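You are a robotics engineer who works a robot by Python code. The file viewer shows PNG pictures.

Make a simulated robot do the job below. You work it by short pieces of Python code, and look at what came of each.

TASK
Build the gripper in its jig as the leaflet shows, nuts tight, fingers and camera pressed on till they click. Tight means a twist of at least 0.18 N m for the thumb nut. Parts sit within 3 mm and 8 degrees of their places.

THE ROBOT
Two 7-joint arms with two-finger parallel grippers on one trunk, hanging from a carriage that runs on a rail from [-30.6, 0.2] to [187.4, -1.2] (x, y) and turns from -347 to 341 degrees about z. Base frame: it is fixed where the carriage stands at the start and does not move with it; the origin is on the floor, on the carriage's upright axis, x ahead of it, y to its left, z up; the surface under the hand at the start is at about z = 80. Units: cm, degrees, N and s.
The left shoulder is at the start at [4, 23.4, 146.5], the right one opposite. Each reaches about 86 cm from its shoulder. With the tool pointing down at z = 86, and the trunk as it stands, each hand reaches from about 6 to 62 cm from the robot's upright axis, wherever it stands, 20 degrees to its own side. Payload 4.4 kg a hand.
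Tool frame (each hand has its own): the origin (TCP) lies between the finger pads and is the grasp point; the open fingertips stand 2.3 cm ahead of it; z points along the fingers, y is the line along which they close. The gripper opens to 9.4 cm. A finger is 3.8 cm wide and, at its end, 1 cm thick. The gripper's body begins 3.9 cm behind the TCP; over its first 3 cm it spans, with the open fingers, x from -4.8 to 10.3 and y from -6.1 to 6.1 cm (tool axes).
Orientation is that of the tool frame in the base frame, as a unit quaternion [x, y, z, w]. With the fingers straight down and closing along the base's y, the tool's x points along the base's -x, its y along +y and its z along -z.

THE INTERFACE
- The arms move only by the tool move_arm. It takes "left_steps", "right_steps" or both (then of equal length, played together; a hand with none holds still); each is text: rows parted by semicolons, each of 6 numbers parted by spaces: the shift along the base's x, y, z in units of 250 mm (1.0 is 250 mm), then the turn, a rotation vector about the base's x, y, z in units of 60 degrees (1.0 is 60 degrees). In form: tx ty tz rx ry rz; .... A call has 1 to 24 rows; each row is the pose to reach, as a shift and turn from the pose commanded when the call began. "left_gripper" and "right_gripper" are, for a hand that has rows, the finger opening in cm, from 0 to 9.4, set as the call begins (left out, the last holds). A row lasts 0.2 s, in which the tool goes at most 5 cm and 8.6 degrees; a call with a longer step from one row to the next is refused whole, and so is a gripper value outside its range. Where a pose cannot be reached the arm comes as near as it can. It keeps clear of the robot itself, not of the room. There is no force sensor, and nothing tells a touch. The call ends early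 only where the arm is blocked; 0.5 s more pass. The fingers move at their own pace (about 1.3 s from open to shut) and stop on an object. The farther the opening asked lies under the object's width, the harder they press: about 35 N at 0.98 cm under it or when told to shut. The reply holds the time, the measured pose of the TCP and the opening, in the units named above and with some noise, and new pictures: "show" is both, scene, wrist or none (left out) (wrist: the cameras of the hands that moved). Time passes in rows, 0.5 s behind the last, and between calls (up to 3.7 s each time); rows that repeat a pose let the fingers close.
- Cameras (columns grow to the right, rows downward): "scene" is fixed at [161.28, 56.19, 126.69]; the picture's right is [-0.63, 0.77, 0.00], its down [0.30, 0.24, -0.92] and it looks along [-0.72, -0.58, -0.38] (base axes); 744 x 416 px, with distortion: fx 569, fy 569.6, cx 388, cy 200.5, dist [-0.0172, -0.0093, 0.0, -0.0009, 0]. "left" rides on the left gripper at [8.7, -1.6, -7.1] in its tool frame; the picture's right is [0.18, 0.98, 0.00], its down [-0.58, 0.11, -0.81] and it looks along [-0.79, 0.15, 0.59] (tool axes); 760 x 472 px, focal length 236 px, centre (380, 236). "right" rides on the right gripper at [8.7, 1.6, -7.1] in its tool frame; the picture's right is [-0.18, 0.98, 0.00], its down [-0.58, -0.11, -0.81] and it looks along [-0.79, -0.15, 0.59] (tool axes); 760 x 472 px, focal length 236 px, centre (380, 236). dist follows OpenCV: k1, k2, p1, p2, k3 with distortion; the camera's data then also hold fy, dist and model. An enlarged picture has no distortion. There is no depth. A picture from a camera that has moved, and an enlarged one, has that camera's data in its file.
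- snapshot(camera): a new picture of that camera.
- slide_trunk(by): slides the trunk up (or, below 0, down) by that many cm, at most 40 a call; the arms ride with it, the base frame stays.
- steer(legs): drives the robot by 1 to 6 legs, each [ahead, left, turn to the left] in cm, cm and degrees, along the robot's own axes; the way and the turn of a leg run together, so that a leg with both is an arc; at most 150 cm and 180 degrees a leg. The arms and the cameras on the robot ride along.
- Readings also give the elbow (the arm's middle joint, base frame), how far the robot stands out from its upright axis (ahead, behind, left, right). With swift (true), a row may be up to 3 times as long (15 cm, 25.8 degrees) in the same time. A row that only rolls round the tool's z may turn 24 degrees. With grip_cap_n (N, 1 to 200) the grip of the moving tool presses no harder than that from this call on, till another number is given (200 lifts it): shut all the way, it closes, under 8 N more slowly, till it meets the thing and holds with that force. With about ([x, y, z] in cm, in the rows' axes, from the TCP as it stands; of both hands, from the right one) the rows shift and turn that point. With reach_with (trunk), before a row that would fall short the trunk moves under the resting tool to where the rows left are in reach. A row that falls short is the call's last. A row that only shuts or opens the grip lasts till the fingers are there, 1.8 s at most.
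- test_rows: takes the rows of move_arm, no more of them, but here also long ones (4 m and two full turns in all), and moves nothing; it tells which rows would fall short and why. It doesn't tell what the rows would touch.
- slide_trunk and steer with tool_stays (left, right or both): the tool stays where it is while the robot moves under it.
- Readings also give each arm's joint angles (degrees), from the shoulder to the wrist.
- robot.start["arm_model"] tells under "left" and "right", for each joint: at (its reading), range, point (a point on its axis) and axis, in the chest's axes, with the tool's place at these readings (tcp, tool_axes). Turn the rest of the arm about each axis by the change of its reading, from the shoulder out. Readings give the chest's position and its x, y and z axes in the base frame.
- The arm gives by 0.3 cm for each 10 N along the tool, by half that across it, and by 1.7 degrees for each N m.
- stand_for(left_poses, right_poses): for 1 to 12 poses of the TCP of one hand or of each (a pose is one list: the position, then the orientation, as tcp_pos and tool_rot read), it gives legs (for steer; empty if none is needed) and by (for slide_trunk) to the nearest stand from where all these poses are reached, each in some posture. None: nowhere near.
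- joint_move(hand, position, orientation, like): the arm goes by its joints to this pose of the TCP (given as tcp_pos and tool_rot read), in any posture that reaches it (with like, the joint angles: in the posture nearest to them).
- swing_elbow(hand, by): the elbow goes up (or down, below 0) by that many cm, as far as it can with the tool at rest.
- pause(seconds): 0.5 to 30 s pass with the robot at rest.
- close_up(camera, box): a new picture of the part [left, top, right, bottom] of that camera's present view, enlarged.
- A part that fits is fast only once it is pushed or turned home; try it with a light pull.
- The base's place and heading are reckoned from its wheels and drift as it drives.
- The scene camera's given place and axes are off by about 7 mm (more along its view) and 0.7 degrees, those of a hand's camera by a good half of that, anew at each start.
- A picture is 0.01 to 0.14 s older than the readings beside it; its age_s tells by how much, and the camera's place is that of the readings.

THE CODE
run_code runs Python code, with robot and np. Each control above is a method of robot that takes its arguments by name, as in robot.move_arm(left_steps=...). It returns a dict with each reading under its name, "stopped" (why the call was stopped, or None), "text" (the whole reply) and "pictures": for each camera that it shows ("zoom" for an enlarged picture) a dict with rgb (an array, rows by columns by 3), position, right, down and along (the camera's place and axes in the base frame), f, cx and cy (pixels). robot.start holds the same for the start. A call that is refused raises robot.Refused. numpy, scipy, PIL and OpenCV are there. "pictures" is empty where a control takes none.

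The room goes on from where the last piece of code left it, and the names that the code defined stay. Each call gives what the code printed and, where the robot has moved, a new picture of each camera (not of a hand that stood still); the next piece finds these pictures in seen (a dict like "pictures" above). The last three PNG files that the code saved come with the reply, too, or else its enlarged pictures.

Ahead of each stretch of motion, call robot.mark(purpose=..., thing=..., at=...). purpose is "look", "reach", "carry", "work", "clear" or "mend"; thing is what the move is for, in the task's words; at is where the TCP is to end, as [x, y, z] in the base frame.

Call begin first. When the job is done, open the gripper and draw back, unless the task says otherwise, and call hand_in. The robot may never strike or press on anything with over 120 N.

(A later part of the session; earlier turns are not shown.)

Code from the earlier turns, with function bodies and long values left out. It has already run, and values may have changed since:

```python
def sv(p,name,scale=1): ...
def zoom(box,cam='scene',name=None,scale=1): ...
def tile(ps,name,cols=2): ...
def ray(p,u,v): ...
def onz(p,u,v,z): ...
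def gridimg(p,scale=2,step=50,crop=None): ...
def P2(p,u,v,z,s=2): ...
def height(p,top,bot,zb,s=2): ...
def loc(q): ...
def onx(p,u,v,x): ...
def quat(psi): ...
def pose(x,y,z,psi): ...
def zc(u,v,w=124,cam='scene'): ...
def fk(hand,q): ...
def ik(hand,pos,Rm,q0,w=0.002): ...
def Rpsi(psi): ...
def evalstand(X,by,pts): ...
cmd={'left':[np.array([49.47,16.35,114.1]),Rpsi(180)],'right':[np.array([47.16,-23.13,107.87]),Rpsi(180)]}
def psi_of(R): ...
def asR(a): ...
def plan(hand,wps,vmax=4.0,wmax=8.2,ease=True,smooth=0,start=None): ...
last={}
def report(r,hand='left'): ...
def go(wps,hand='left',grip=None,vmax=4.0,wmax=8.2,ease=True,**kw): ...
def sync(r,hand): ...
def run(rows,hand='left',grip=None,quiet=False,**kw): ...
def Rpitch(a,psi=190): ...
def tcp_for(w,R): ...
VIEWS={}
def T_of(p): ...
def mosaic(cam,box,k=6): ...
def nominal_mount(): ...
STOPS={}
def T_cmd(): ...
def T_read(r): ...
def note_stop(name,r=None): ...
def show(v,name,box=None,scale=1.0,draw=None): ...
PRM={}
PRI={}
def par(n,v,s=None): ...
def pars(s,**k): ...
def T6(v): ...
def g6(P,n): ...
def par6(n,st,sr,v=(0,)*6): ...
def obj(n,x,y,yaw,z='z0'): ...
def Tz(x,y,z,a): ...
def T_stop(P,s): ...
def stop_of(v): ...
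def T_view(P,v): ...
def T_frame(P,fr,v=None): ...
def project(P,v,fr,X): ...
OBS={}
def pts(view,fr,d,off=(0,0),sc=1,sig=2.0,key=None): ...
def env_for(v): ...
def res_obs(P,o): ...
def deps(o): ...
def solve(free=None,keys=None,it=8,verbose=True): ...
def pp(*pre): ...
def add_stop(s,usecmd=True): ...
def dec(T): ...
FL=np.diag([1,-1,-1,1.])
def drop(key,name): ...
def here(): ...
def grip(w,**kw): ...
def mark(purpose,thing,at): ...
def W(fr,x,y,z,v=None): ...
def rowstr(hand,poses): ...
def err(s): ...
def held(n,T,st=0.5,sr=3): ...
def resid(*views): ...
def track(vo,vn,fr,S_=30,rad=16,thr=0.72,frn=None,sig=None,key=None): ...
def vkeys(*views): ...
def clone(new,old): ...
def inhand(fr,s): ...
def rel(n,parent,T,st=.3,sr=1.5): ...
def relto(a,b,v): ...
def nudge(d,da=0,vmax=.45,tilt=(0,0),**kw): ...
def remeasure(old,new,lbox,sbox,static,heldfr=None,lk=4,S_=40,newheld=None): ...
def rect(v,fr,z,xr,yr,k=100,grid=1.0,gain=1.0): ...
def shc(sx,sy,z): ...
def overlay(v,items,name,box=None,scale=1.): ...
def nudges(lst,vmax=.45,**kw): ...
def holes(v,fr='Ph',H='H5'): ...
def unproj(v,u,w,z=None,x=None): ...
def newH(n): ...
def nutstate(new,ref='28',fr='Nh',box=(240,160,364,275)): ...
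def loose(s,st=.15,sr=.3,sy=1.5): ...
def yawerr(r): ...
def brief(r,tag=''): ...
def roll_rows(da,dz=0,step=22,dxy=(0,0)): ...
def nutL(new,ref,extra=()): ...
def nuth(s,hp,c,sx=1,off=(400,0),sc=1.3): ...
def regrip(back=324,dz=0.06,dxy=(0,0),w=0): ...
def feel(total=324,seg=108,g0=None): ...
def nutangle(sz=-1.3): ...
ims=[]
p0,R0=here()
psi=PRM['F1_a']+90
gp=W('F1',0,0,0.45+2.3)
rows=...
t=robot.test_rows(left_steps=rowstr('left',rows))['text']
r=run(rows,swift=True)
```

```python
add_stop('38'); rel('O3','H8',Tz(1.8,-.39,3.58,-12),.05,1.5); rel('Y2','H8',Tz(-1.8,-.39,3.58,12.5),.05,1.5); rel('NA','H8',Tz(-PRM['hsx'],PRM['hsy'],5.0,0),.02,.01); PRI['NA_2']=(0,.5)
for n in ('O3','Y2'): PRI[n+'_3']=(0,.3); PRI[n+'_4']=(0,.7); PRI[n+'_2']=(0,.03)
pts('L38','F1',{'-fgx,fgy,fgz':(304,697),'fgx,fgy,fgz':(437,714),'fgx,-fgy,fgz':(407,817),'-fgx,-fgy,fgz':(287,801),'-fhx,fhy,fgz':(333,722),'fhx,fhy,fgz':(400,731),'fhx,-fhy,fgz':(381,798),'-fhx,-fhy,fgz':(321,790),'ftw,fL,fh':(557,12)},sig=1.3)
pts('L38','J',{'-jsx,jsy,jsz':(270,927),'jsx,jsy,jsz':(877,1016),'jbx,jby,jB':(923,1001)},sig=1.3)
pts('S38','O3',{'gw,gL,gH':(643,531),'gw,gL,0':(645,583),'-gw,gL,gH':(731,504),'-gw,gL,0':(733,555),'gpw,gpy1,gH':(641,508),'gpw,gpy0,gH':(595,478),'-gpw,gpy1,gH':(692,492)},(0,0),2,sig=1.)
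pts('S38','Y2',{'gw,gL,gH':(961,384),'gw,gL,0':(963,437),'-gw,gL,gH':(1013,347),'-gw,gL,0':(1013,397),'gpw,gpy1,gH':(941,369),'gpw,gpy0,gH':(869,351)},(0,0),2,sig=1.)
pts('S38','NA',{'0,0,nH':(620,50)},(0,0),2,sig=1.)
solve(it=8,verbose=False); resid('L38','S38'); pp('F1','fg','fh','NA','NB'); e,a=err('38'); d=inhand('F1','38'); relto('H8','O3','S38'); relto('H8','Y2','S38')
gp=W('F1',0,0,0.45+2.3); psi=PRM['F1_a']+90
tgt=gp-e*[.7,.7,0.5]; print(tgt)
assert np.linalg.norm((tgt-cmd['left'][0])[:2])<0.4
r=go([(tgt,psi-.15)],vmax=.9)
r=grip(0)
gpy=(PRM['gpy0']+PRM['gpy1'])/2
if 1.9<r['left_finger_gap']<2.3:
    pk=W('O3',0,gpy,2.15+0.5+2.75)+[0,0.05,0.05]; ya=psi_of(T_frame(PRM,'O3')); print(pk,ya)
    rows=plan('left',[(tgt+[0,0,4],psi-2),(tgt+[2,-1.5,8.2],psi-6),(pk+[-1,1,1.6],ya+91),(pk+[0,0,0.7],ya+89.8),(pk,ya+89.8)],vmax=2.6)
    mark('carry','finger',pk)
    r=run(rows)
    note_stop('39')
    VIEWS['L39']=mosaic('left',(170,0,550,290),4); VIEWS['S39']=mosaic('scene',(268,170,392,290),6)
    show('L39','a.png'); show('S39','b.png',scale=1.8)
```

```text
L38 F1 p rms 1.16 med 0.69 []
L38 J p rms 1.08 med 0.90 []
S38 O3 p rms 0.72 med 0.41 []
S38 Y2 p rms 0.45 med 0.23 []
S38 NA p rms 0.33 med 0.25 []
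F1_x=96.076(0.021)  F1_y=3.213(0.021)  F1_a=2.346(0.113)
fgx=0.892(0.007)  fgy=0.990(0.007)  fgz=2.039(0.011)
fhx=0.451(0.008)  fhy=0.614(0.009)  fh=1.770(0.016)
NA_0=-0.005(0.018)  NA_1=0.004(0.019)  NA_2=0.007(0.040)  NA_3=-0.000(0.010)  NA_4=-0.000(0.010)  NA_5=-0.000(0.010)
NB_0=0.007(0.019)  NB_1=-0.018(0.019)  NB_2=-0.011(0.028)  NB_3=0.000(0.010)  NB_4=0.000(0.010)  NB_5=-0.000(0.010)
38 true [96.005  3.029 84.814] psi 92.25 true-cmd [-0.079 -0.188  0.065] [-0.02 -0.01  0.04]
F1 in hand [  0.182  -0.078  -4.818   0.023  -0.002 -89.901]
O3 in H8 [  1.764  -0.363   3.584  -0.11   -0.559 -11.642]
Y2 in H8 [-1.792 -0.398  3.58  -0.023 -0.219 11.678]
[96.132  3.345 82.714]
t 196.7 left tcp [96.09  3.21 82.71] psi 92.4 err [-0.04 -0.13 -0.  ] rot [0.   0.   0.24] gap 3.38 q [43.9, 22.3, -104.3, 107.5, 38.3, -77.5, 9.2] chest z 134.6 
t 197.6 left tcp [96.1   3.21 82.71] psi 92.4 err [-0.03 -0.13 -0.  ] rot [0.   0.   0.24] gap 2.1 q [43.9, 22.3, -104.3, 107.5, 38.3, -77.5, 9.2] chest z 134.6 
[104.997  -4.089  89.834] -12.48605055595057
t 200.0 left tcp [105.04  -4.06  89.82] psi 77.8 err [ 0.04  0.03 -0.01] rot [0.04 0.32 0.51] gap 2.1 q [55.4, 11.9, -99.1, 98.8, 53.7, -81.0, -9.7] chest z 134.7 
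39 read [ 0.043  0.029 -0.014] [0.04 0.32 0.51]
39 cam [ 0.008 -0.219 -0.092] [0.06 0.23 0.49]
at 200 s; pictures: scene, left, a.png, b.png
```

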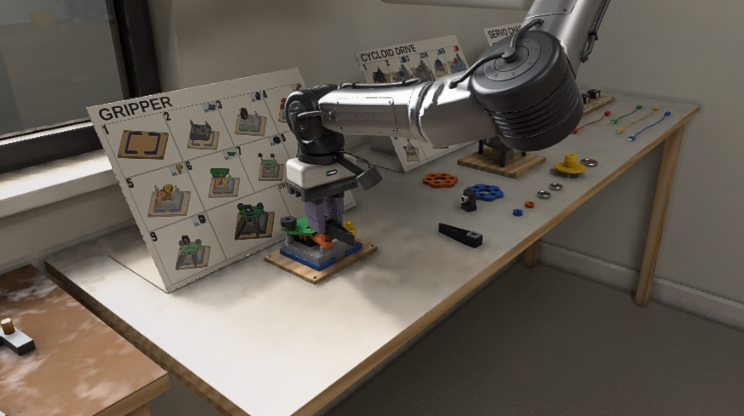

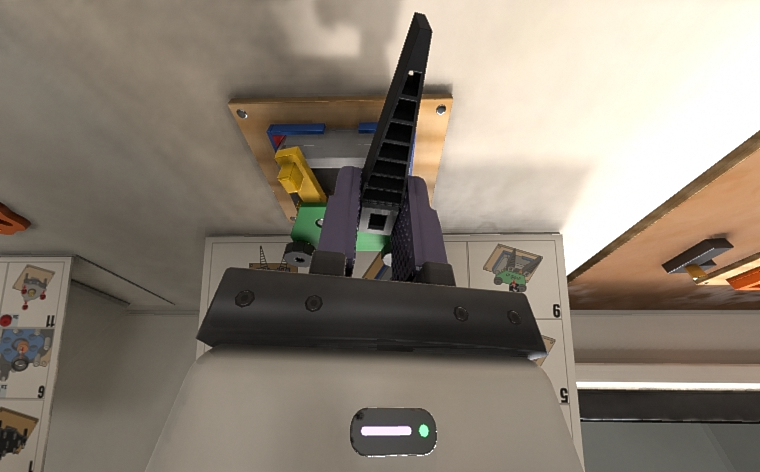

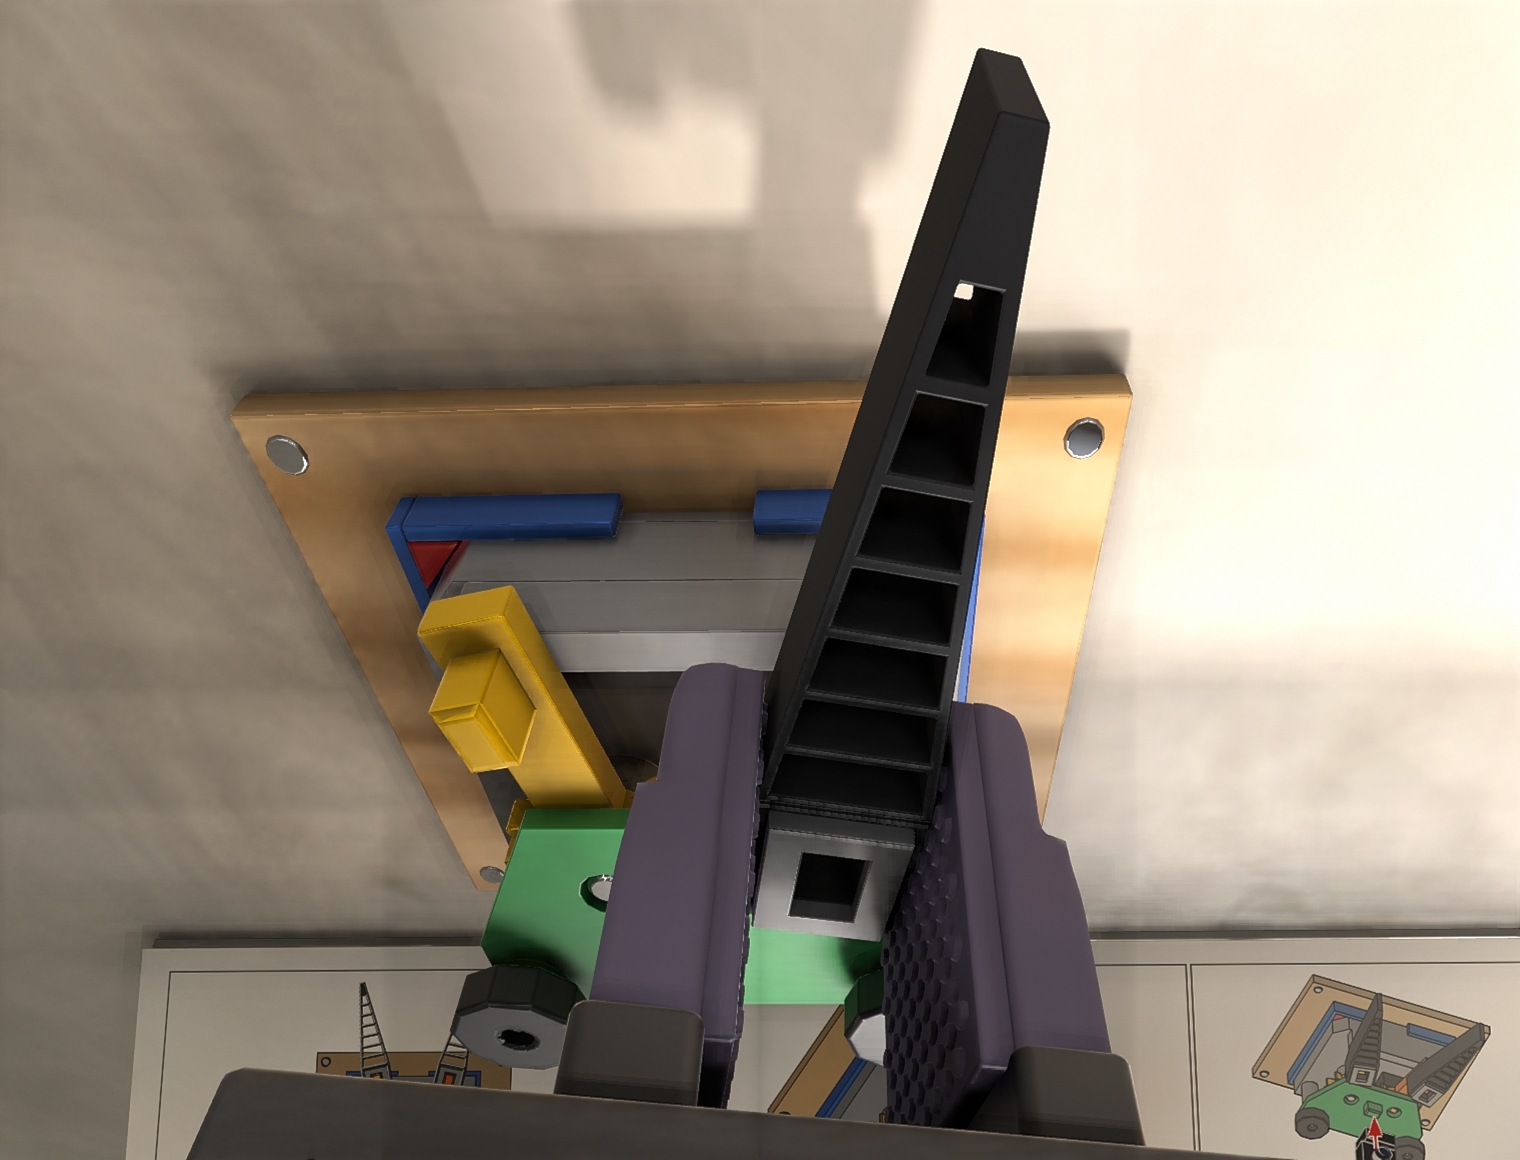

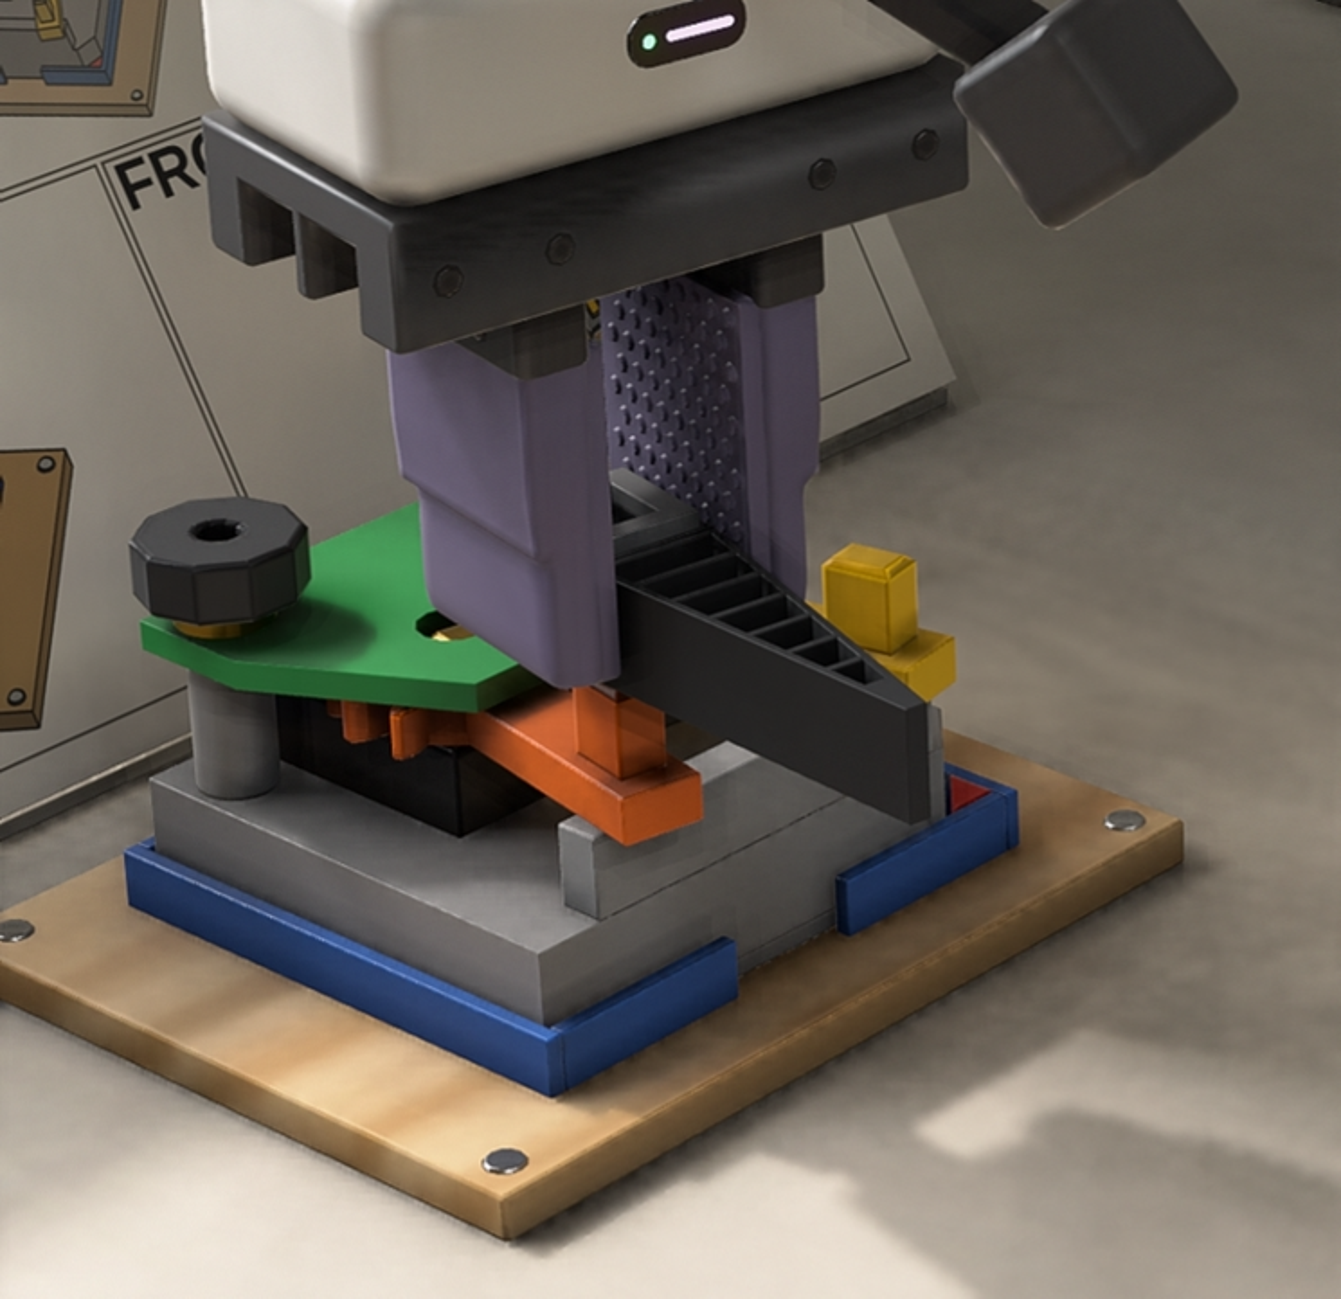

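```python
add_stop('39'); held('Fh',FL@Tz(0,0,-2.72,-90),.15,1.0)
pts('L39','J',{'-jsx,jsy,jsz':(287,454),'jsx,jsy,jsz':(1083,438),'-jsx,-jsy,jsz':(491,875),'-jbx,jby,jB':(232,416),'jbx,jby,jB':(1133,393),'-jW,jD,jH':(386,526),'-jW,jD,jB':(401,498)},sig=1.3)
pts('L39','Y2',{'-gw,gL,0':(430,602),'gw,gL,0':(512,586),'-gw,gL,gH':(418,634),'gw,gL,gH':(502,616),'-gpw,gpy1,gH':(447,657),'gpw,gpy1,gH':(498,648),'gpw,gpy0,gH':(537,710)},sig=1.3)
pts('L39','NA',{'0,0,nH':(516,1040)},sig=1.3)
pts('L39','Fh',{'-fgx,fgy,fgz':(768,828),'fgx,fgy,fgz':(914,845),'fgx,-fgy,fgz':(880,940),'-fgx,-fgy,fgz':(753,926),'-fhx,fhy,fgz':(801,852),'fhx,fhy,fgz':(871,861),'fhx,-fhy,fgz':(853,922),'-fhx,-fhy,fgz':(788,915),'-ftw,fL,fh':(1000,111),'ftw,fL,fh':(1050,123),'-ftw,fL,0':(978,47),'ftw,fL,0':(1020,57)},sig=1.5)
pts('S39','Fh',{'ftw,fL,fh':(907,708),'-ftw,fL,fh':(928,702),'ftw,fL,0':(909,824),'-ftw,fL,0':(930,818),'-fgx,-fgy,fgz':(625,466)},(0,0),1.8,sig=1.)
pts('S39','O3',{'gw,gL,gH':(622,798),'gw,gL,0':(623,845),'-gw,gL,gH':(701,774),'-gw,gL,0':(703,819),'gpw,gpy1,gH':(619,778)},(0,0),1.8,sig=1.)
pts('S39','tool',{'td,te2,tg':(448,281),'td,te1,tg':(560,249),'td,-te1,tg':(821,173),'td,-te2,tg':(924,144)},(0,0),1.8,sig=1.)
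solve(it=8,verbose=False); resid('L39','S39'); pp('Fh_','gp'); err('39'); relto('H8','O3','S39')
gpy=(PRM['gpy0']+PRM['gpy1'])/2
d=relto('O3','Fh','L39'); print('peg y',gpy)
dw=W('O3',0,gpy,2.15)-W('Fh',0,0,0,'L39'); print('world shift',dw,'yaw',-d[5])
```

```text
L39 J p rms 1.25 med 0.94 []
L39 Y2 p rms 1.54 med 0.49 [('-gpw,gpy1,gH', [5.0, 0.0])]
L39 NA p rms 0.37 med 0.28 []
L39 Fh p rms 0.74 med 0.48 []
S39 Fh p rms 0.51 med 0.33 []
S39 O3 p rms 0.73 med 0.43 []
S39 tool p rms 0.34 med 0.24 []
Fh_0=-0.001(0.013)  Fh_1=-0.045(0.015)  Fh_2=0.058(0.037)  Fh_3=-0.245(0.145)  Fh_4=-0.031(0.292)  Fh_5=0.276(0.089)
gpw=0.395(0.004)  gpy0=3.898(0.011)  gpy1=5.078(0.011)  gpz=2.048(0.017)
39 true [104.96   -4.165  89.882] psi 77.63 true-cmd [-0.037 -0.076  0.048] [0.06 0.21 0.32]
O3 in H8 [  1.758  -0.364   3.588  -0.074  -0.731 -11.719]
Fh in O3 [-0.062  4.414  2.836 -0.239  0.926  0.489]
peg y 4.487979094697406
world shift [ 0.085  0.057 -0.685] yaw -0.489
at 200 s; pictures: none, as the robot has not moved
```

```python
dx=np.array([0.08,0.06,0])
mark('carry','finger',cmd['left'][0]+dx-[0,0,2.1])
r=nudges([(dx+[0,0,-.3],-.4),(dx+[0,0,-1.35],-.4)],vmax=.35)
def heldstate(new,ref,fr,lbox,sbox,static,parent):
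    note_stop(new); add_stop(new); loose(new,.1,.15,.3)
    VIEWS['L'+new]=mosaic('left',lbox,4); VIEWS['S'+new]=mosaic('scene',sbox,6); n=fr+new; clone(n,fr)
    for i in range(6): PRI[n+'_%d'%i]=(PRM[fr+'_%d'%i],[.02,.05,.3,1,.3,.3][i])
    for f in static: track('L'+ref,'L'+new,f,S_=40)
    track('L'+ref,'L'+new,fr,frn=n,S_=25,rad=12); track('S'+ref,'S'+new,'tool',S_=25); track('S'+ref,'S'+new,fr,frn=n,S_=20,rad=10)
    solve(free=['st'+new,n],keys=vkeys('L'+new,'S'+new),verbose=False,it=12); err(new); print('slip in hand',(np.array(g6(PRM,n))-g6(PRM,fr)).round(2))
    d=relto(parent,n,'L'+new)
    for k in vkeys('L'+new,'S'+new): OBS.pop(k)
    return d
d=heldstate('40','39','Fh',(170,0,550,290),(268,170,392,290),['J'],'O3')
show('S40','a.png',(130,220,600,520),2.4)
```

```text
t 201.4 left tcp [105.12  -4.05  88.46] psi 77.2 err [ 0.04 -0.02 -0.02] rot [0.02 0.16 0.33] gap 2.1 q [54.4, 11.8, -99.8, 97.0, 52.7, -79.4, -11.0] chest z 134.69 
40 read [ 0.043 -0.021 -0.024] [0.02 0.16 0.33]
40 cam [-0.14  -0.041 -0.174] [-0.06  0.1   0.28]
track L39 L40 J 7 of 7
track L39 L40 Fh 11 of 12
track S39 S40 tool 4 of 4
track S39 S40 Fh 2 of 5
40 true [104.962  -4.03   88.427] psi 77.10 true-cmd [-0.115 -0.001 -0.057] [0.03 0.15 0.18]
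slip in hand [-0.    0.01  0.01  0.12  0.04  0.02]
Fh40 in O3 [-0.107  4.551  1.387 -0.152  0.9   -0.027]
at 201 s; pictures: scene, left, a.png
```

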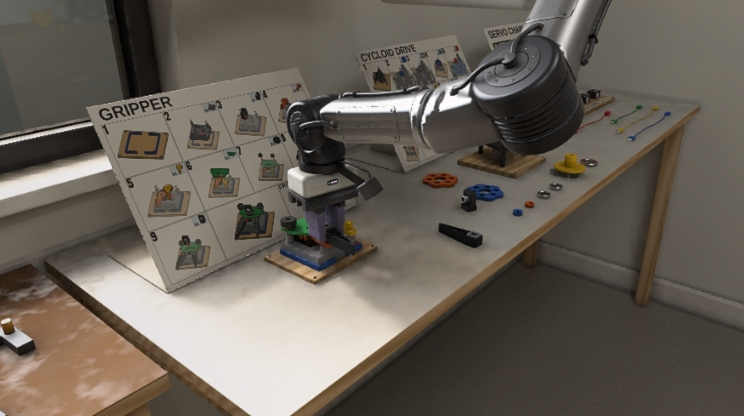

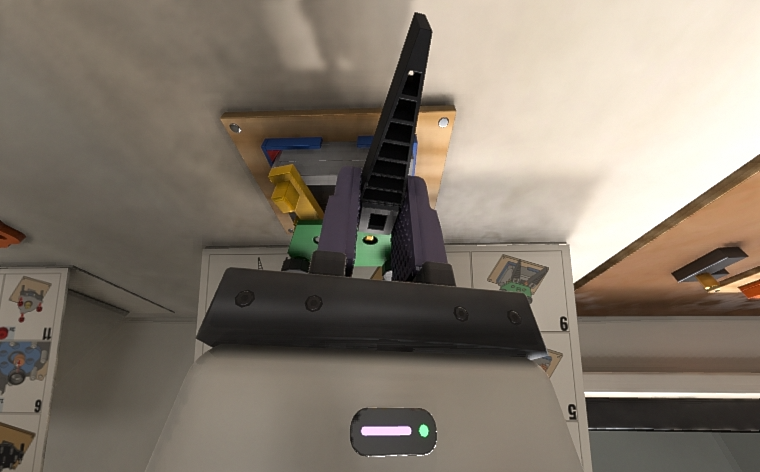

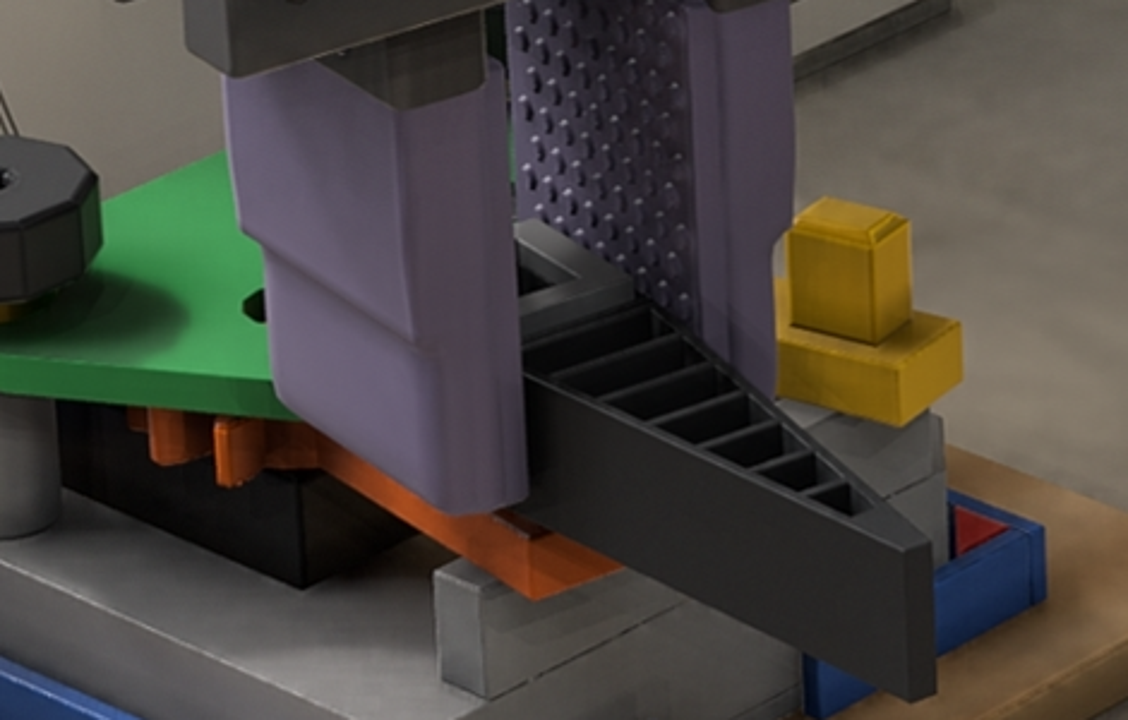

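```python
import inspect
print(here())
```

```text
(array([105.077,  -4.029,  88.484]), array([[ 0.226,  0.974,  0.   ],
       [ 0.974, -0.226,  0.   ],
       [ 0.   ,  0.   , -1.   ]]))
at 201 s; pictures: none, as the robot has not moved
```

```python
p,R=here()
mark('work','first finger: press onto its peg till it clicks',p+[.07,-.05,-1.05])
r=nudges([((.07,-.05,-.25),0),((.07,-.05,-1.05),0)],vmax=.25); brief(r)
d=heldstate('41','39','Fh',(170,0,550,290),(268,170,392,290),['J'],'O3')
show('S41','a.png',scale=1.3); show('L41','b.png',scale=.8)
```

```text
t 202.8 left tcp [105.12  -4.12  87.91] psi 77.2 err [-0.03 -0.04  0.48] rot [0.02 0.16 0.33] gap 2.1 q [53.9, 11.4, -99.9, 95.8, 52.5, -78.8, -11.6] chest z 134.71 
 t 202.8 tcp [105.12, -4.12, 87.91] dz 0.48 psi_cmd 76.9 yawerr 0.33 gap 2.1 j7 -11.6
41 read [-0.027 -0.041  0.476] [0.02 0.16 0.33]
41 cam [0.014 0.    0.443] [0.03 0.2  0.26]
track L39 L41 J 7 of 7
track L39 L41 Fh 11 of 12
track S39 S41 tool 4 of 4
track S39 S41 Fh 1 of 5
41 true [105.066  -4.122  87.833] psi 77.12 true-cmd [-0.081 -0.043  0.399] [0.06 0.2  0.21]
slip in hand [-0.    0.01  0.01  0.14  0.04  0.02]
Fh41 in O3 [ 0.003  4.486  0.794 -0.099  0.958 -0.007]
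at 203 s; pictures: scene, left, a.png, b.png
```

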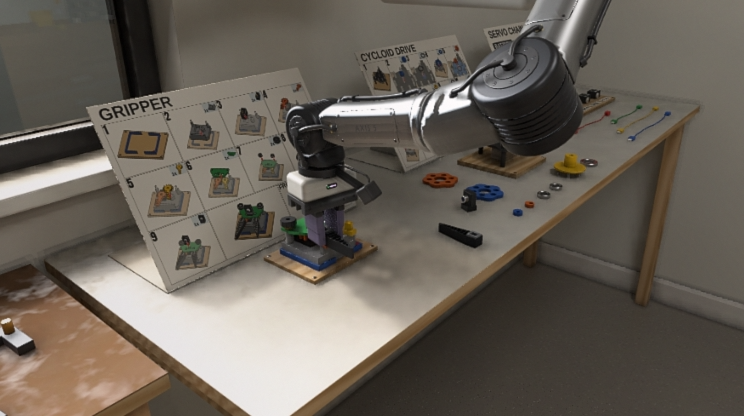

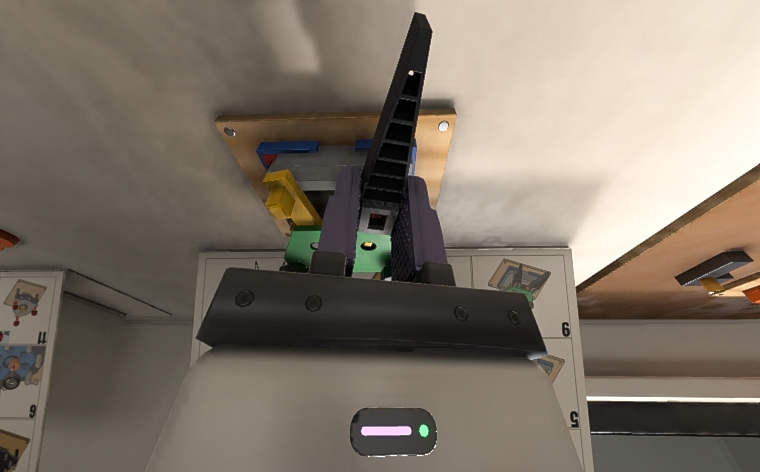

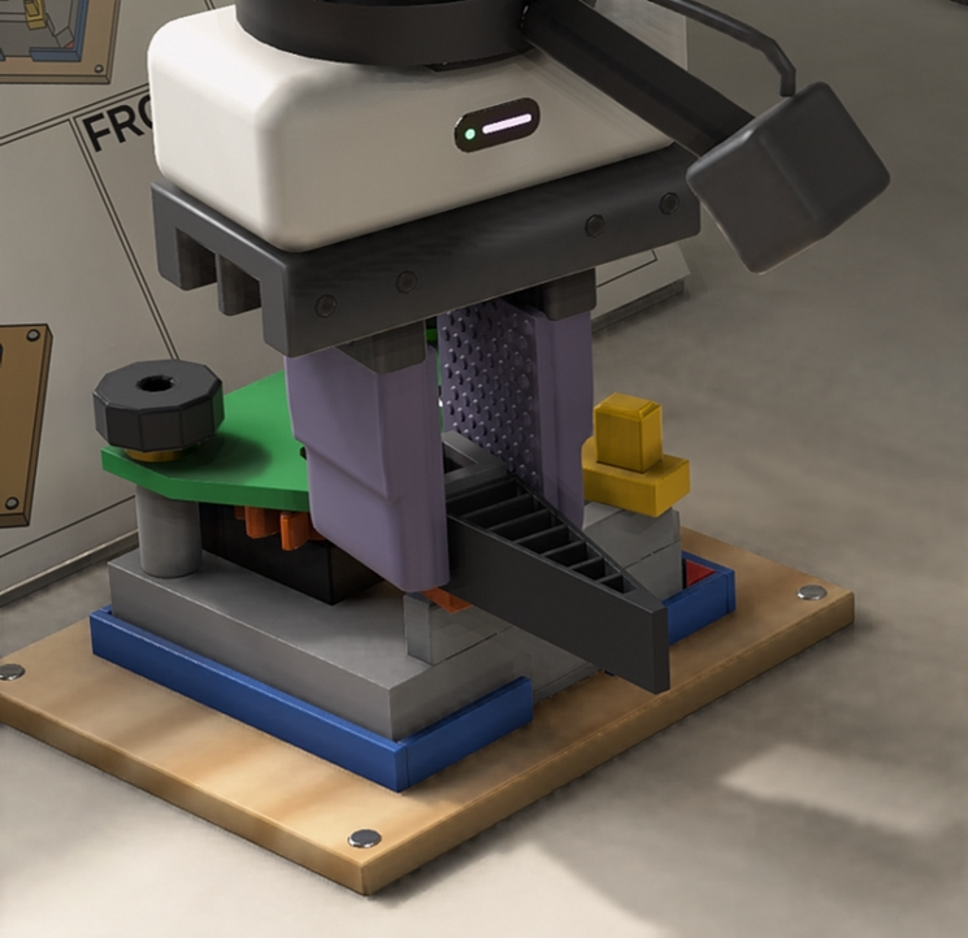

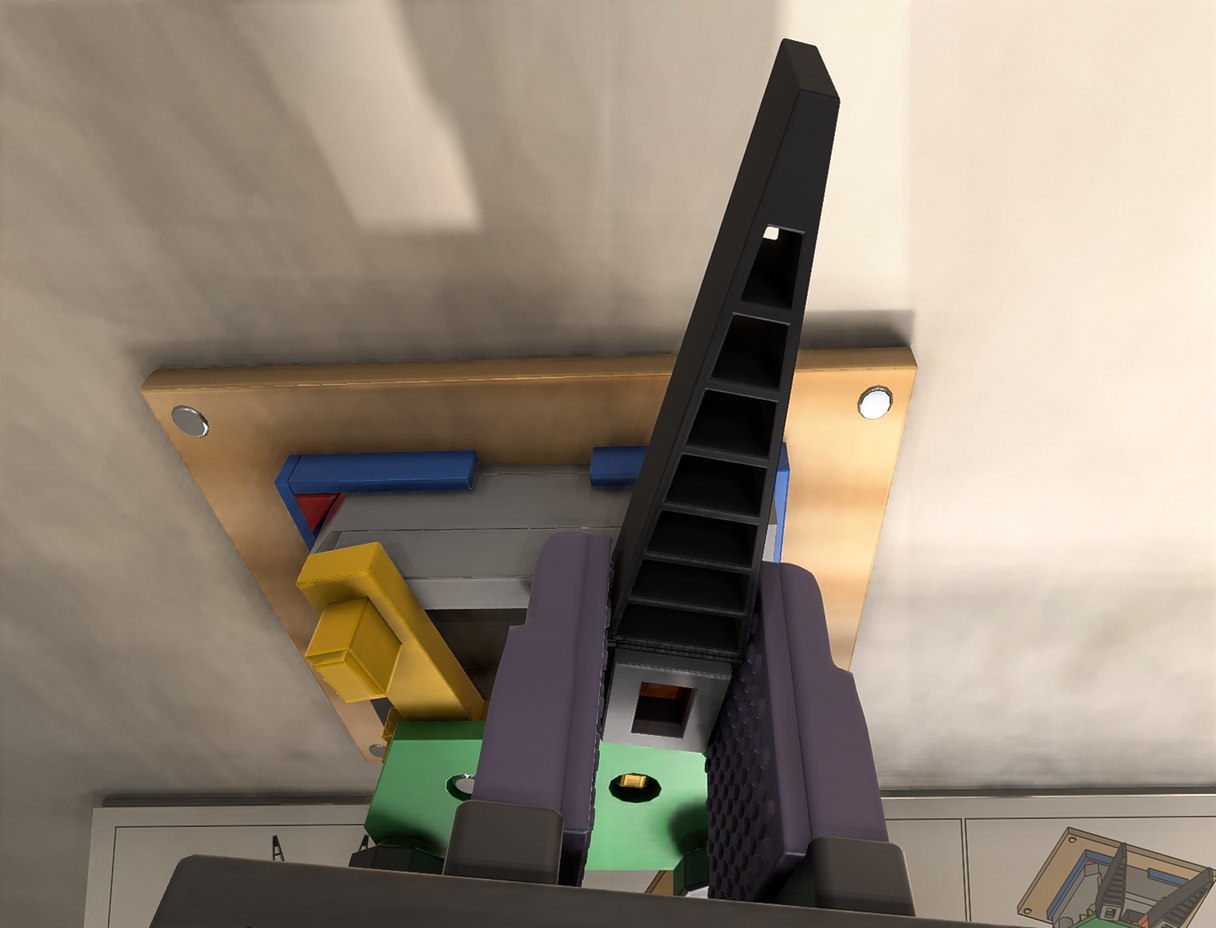

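```python
p,R=here()
mark('work','first finger: press home',p+[0,0,-.5])
r=nudge((0,0,-.5),vmax=.25); brief(r)
d=heldstate('42','39','Fh',(170,0,550,290),(268,170,392,290),['J'],'O3')
show('S42','a.png',(130,300,620,620),2.2)
```

```text
t 203.8 left tcp [105.14  -4.14  87.9 ] psi 77.1 err [-0.01 -0.06  0.97] rot [-0.14  0.18  0.17] gap 2.1 q [53.8, 11.4, -99.9, 95.8, 52.4, -78.7, -11.6] chest z 134.71 
 t 203.8 tcp [105.14, -4.14, 87.9] dz 0.97 psi_cmd 76.9 yawerr 0.17 gap 2.1 j7 -11.6
42 read [-0.007 -0.061  0.966] [-0.14  0.18  0.17]
42 cam [ 0.034 -0.027  0.942] [-0.03  0.15  0.21]
track L39 L42 J 6 of 7
track L39 L42 Fh 11 of 12
track S39 S42 tool 4 of 4
track S39 S42 Fh 1 of 5
42 true [105.09   -4.148  87.824] psi 77.09 true-cmd [-0.057 -0.069  0.89 ] [0.02 0.12 0.17]
slip in hand [-0.    0.01  0.01  0.13  0.05  0.01]
Fh42 in O3 [ 0.035  4.465  0.785 -0.134  0.883 -0.05 ]
at 204 s; pictures: scene, a.png
```

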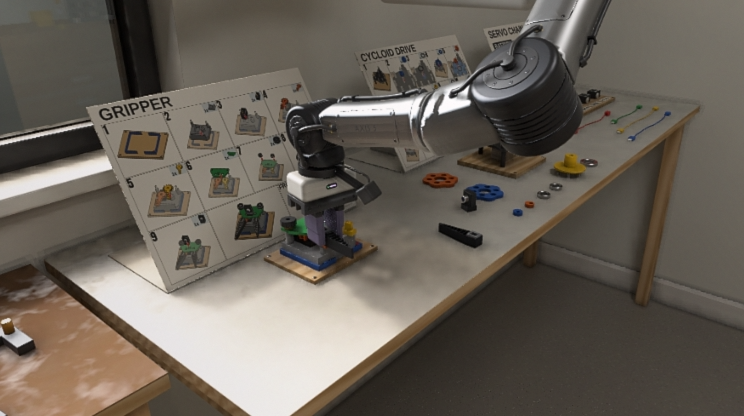

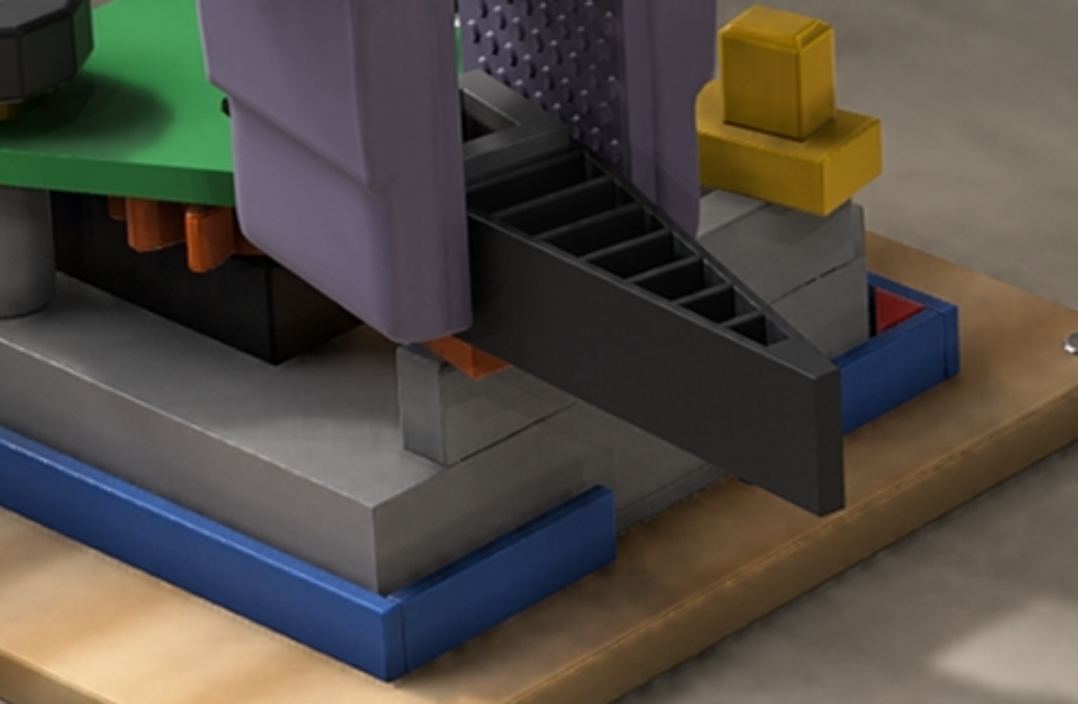

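```python
p,R=here()
mark('work','first finger: light pull to check the click',p+[-.03,-.04,1.22])
r=nudge((-.03,-.04,1.22),vmax=.45); brief(r)
d=heldstate('43','39','Fh',(170,0,550,290),(268,170,392,290),['J'],'O3')
a=np.array(show('S42',None,(40,250,700,660),1.5)); b=np.array(show('S43',None,(40,250,700,660),1.5))
tile([dict(rgb=a),dict(rgb=b)],'a.png',1)
```

```text
t 205.0 left tcp [104.96  -4.1   88.03] psi 77.2 err [-0.16  0.02 -0.12] rot [ 0.16 -0.02  0.33] gap 2.1 q [53.9, 11.6, -99.9, 96.4, 52.3, -79.3, -11.1] chest z 134.68 
 t 205.0 tcp [104.96, -4.1, 88.03] dz -0.12 psi_cmd 76.9 yawerr 0.33 gap 2.1 j7 -11.1
43 read [-0.157  0.019 -0.124] [ 0.16 -0.02  0.33]
43 cam [-0.235 -0.    -0.198] [ 0.35 -0.06  0.38]
track L39 L43 J 6 of 7
track L39 L43 Fh 11 of 12
track S39 S43 tool 4 of 4
track S39 S43 Fh 2 of 5
43 true [104.91   -4.082  88.01 ] psi 77.16 true-cmd [-0.207  0.037 -0.144] [0.2  0.08 0.24]
slip in hand [-0.    0.01  0.01  0.13  0.08 -0.01]
Fh43 in O3 [-0.151  4.497  0.972  0.051  0.912  0.002]
at 205 s; pictures: scene, a.png
```

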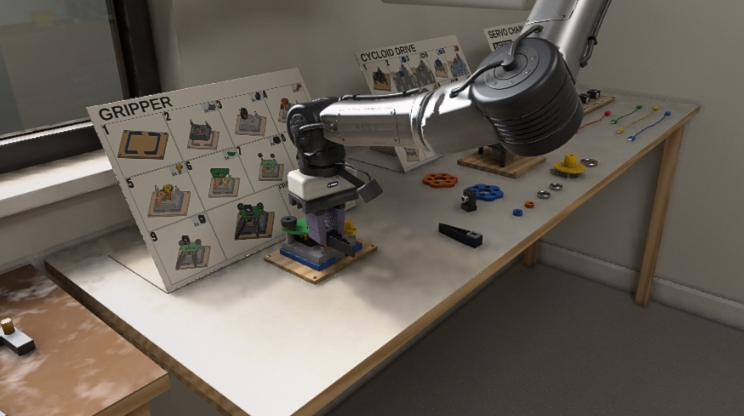

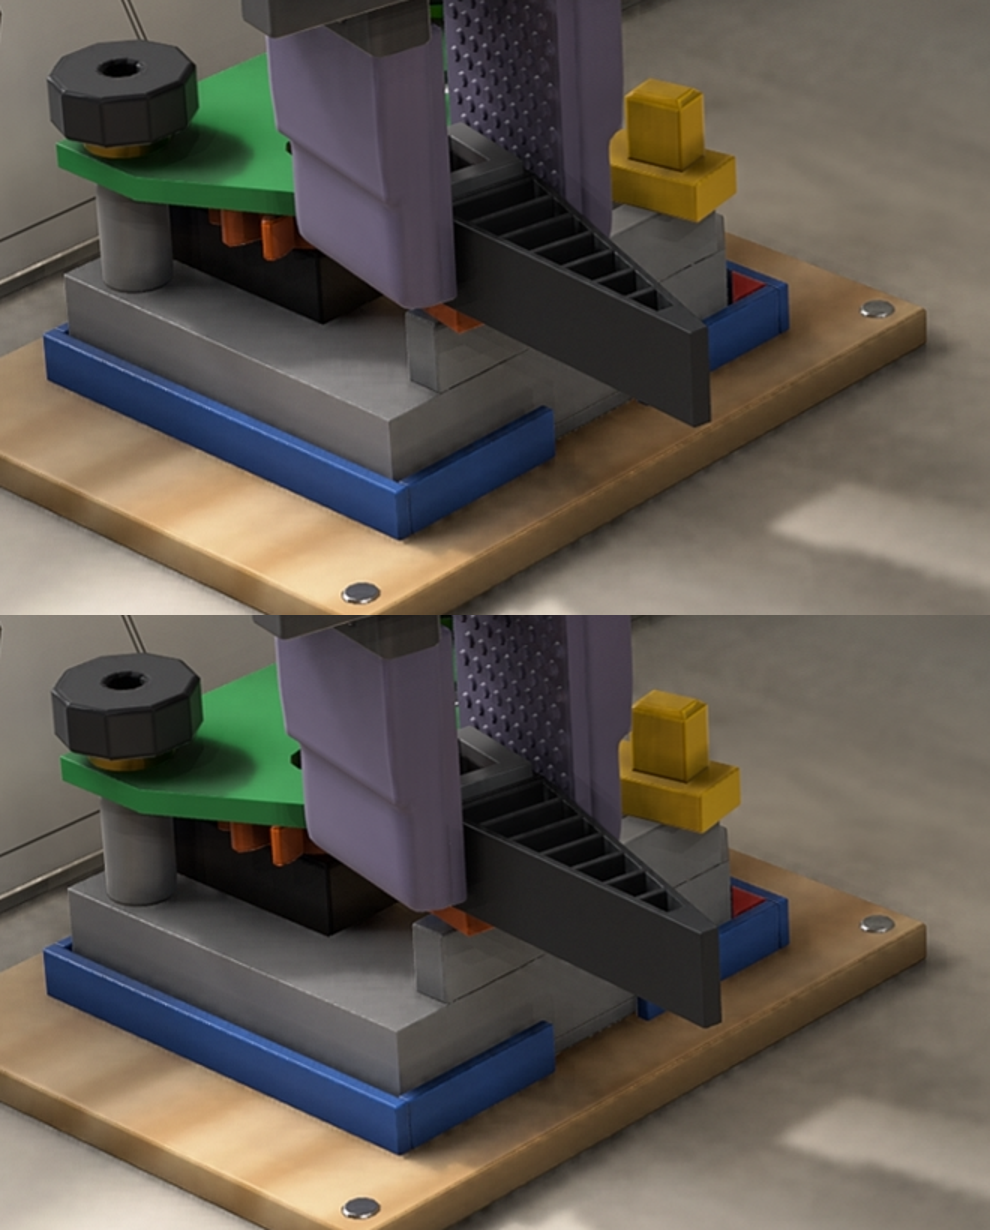

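```python
print({k:round(PRM[k],3) for k in ['z0','fgx','fgy','fgz','fhx','fhy','ftw','fL','fh','fbw','fbl','gpw','gpy0','gpy1','gH','gpz','gw','gL','cbx','cby','cbz','ppx','ppy0','ppy1','pT'] if k in PRM})
print(dec(T_frame(PRM,'F2')), dec(T_frame(PRM,'F1')), dec(T_frame(PRM,'C0')))
inhand('Fh','39')
for k,o in OBS.items():
    if o['fr'] in('F2','F1','C0','Fh'): print(k,o['names'] if o['kind']=='p' else 'edges')
for s in ['37','38','39','40']:
    if s in STOPS: print(s,STOPS[s]['cmd'][:3,3].round(2),round(psi_of(STOPS[s]['cmd']),1),STOPS[s]['gap'])
pF=W('F2',0,0,0); psiF=dec(T_frame(PRM,'F2'))[5]-90; print(pF,psiF)
print(dec(T_frame(PRM,'Y2')),W('Y2',0,4.488,0.727))
```

```text
{'z0': np.float64(79.988), 'fgx': np.float64(0.89), 'fgy': np.float64(0.986), 'fgz': np.float64(2.044), 'fhx': np.float64(0.446), 'fhy': np.float64(0.617), 'ftw': np.float64(0.168), 'fL': np.float64(7.684), 'fh': np.float64(1.776), 'fbw': np.float64(1.066), 'fbl': np.float64(1.107), 'gpw': np.float64(0.395), 'gpy0': np.float64(3.898), 'gpy1': np.float64(5.078), 'gH': np.float64(0.762), 'gpz': np.float64(2.048), 'gw': np.float64(0.68), 'gL': np.float64(5.576), 'cbx': np.float64(1.157), 'cby': np.float64(1.097), 'cbz': np.float64(1.09), 'ppx': np.float64(0.558), 'ppy0': np.float64(-0.807), 'ppy1': np.float64(-0.005), 'pT': np.float64(0.476)}
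[ 82.826  10.028  79.988   0.      0.    176.773] [96.083  3.213 79.988  0.     0.     2.356] [  70.29     1.237   79.988   -0.      -0.    -112.803]
Fh in hand [ -0.045   0.001  -2.662  -0.217   0.168 -89.723]
('S22', 'F1', 'p') ['fgx,-fgy,fgz', '-fgx,-fgy,fgz', '-fgx,fgy,fgz', 'fgx,fgy,fgz', 'fhx,-fhy,fgz', '-fhx,-fhy,fgz', '-fhx,fhy,fgz', 'fhx,fhy,fgz', 'fbw,-fbl,0', 'fbw,fbl,0', 'fbw,-fbl,fh', 'ftw,fL,0', '-ftw,fL,0', 'ftw,fL,fh', '-ftw,fL,fh']
('S22', 'F2', 'p') ['-fgx,fgy,fgz', 'fgx,fgy,fgz', 'fgx,-fgy,fgz', '-fgx,-fgy,fgz', '-fhx,fhy,fgz', 'fhx,fhy,fgz', 'fhx,-fhy,fgz', '-fhx,-fhy,fgz', '-fbw,-fbl,0', 'fbw,-fbl,0', '-fbw,fbl,0', '-ftw,fL,0', '-ftw,fL,fh', 'ftw,fL,fh']
('L5', 'F1', 'p') ['-fgx,-fgy,fgz', 'fgx,fgy,fgz', '-fgx,fgy,fgz', 'fbw,-fbl,0', '-fbw,-fbl,0']
('S22', 'C0', 'p') ['cbx,cby,0', '-cbx,cby,0', '-cbx,-cby,0', 'cbx,cby,cbz', '-cbx,cby,cbz', '-cbx,-cby,cbz']
('L27', 'F1', 'p') ['fgx,-fgy,fgz', 'fgx,fgy,fgz', '-fbw,-fbl,0']
('L27', 'F2', 'p') ['fgx,-fgy,fgz', '-fgx,-fgy,fgz', '-ftw,fL,fh', 'ftw,fL,fh']
('L38', 'F1', 'p') ['-fgx,fgy,fgz', 'fgx,fgy,fgz', 'fgx,-fgy,fgz', '-fgx,-fgy,fgz', '-fhx,fhy,fgz', 'fhx,fhy,fgz', 'fhx,-fhy,fgz', '-fhx,-fhy,fgz', 'ftw,fL,fh']
('L39', 'Fh', 'p') ['-fgx,fgy,fgz', 'fgx,fgy,fgz', 'fgx,-fgy,fgz', '-fgx,-fgy,fgz', '-fhx,fhy,fgz', 'fhx,fhy,fgz', 'fhx,-fhy,fgz', '-fhx,-fhy,fgz', '-ftw,fL,fh', 'ftw,fL,fh', '-ftw,fL,0', 'ftw,fL,0']
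('S39', 'Fh', 'p') ['ftw,fL,fh', '-ftw,fL,fh', 'ftw,fL,0', '-ftw,fL,0', '-fgx,-fgy,fgz']
37 [ 98.22 -11.25  88.63] -74.0 2.49
38 [96.08  3.22 84.75] 92.2 3.38
39 [105.    -4.09  89.83] 77.3 2.1
40 [105.08  -4.03  88.48] 76.9 2.1
[82.826 10.028 79.988] 86.773
[100.525  -8.494  84.385   0.055  -0.116  10.458] [99.709 -4.081 85.116]
at 205 s; pictures: none, as the robot has not moved
```

```python
p,R=here()
mark('work','first finger: set the build back down',[105.13,-4.1,87.75])
r=go([((105.13,-4.1,87.75),R)],vmax=.4); brief(r)
mark('clear','first finger',[105.1,-4.1,91.5])
r=grip(3.0); brief(r)
r=go([((105.1,-4.1,91.3),R)],vmax=2.0,ease=False)
mark('reach','second finger',[pF[0],pF[1],82.74])
r=go([((103.5,-3,92.3),78),((86,8,89),86),((pF[0],pF[1],86.3),psiF),((pF[0],pF[1],84.8),psiF)],grip=3.4,vmax=4.0); brief(r)
note_stop('44'); add_stop('44')
VIEWS['L44']=mosaic('left',(250,100,520,330),5); VIEWS['S44']=mosaic('scene',(400,140,520,260),6)
show('L44','a.png',scale=.9); show('S44','b.png',scale=1.3)
```

```text
t 205.9 left tcp [104.95  -4.12  87.86] psi 77.2 err [-0.18 -0.02  0.11] rot [0.11 0.23 0.33] gap 2.1 q [53.8, 11.5, -99.9, 96.0, 52.3, -79.0, -11.4] chest z 134.71 
 t 205.9 tcp [104.95, -4.12, 87.86] dz 0.11 psi_cmd 76.9 yawerr 0.33 gap 2.1 j7 -11.4
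t 206.7 left tcp [105.01  -4.17  87.59] psi 77.2 err [-0.12 -0.07 -0.16] rot [0.11 0.23 0.33] gap 3.03 q [53.7, 11.5, -99.9, 95.7, 52.3, -78.7, -11.6] chest z 134.69 
 t 206.7 tcp [105.01, -4.17, 87.59] dz -0.16 psi_cmd 76.9 yawerr 0.33 gap 3.03 j7 -11.6
t 207.6 left tcp [104.89  -4.18  91.17] psi 77.2 err [-0.21 -0.08 -0.13] rot [0.11 0.23 0.33] gap 3.03 q [56.7, 12.1, -99.0, 100.5, 54.9, -81.8, -9.3] chest z 134.71 
t 210.5 left tcp [82.96 10.03 84.72] psi 86.9 err [ 0.13  0.   -0.08] rot [-0.17 -0.16  0.15] gap 3.41 q [37.6, 31.9, -115.3, 126.7, 21.8, -83.6, 17.4] chest z 134.69 
 t 210.5 tcp [82.96, 10.03, 84.72] dz -0.08 psi_cmd 86.8 yawerr 0.15 gap 3.41 j7 17.4
44 read [ 0.134  0.002 -0.08 ] [-0.17 -0.16  0.15]
44 cam [-0.107 -0.033 -0.076] [-0.13 -0.22  0.42]
at 210 s; pictures: scene, left, a.png, b.png
```

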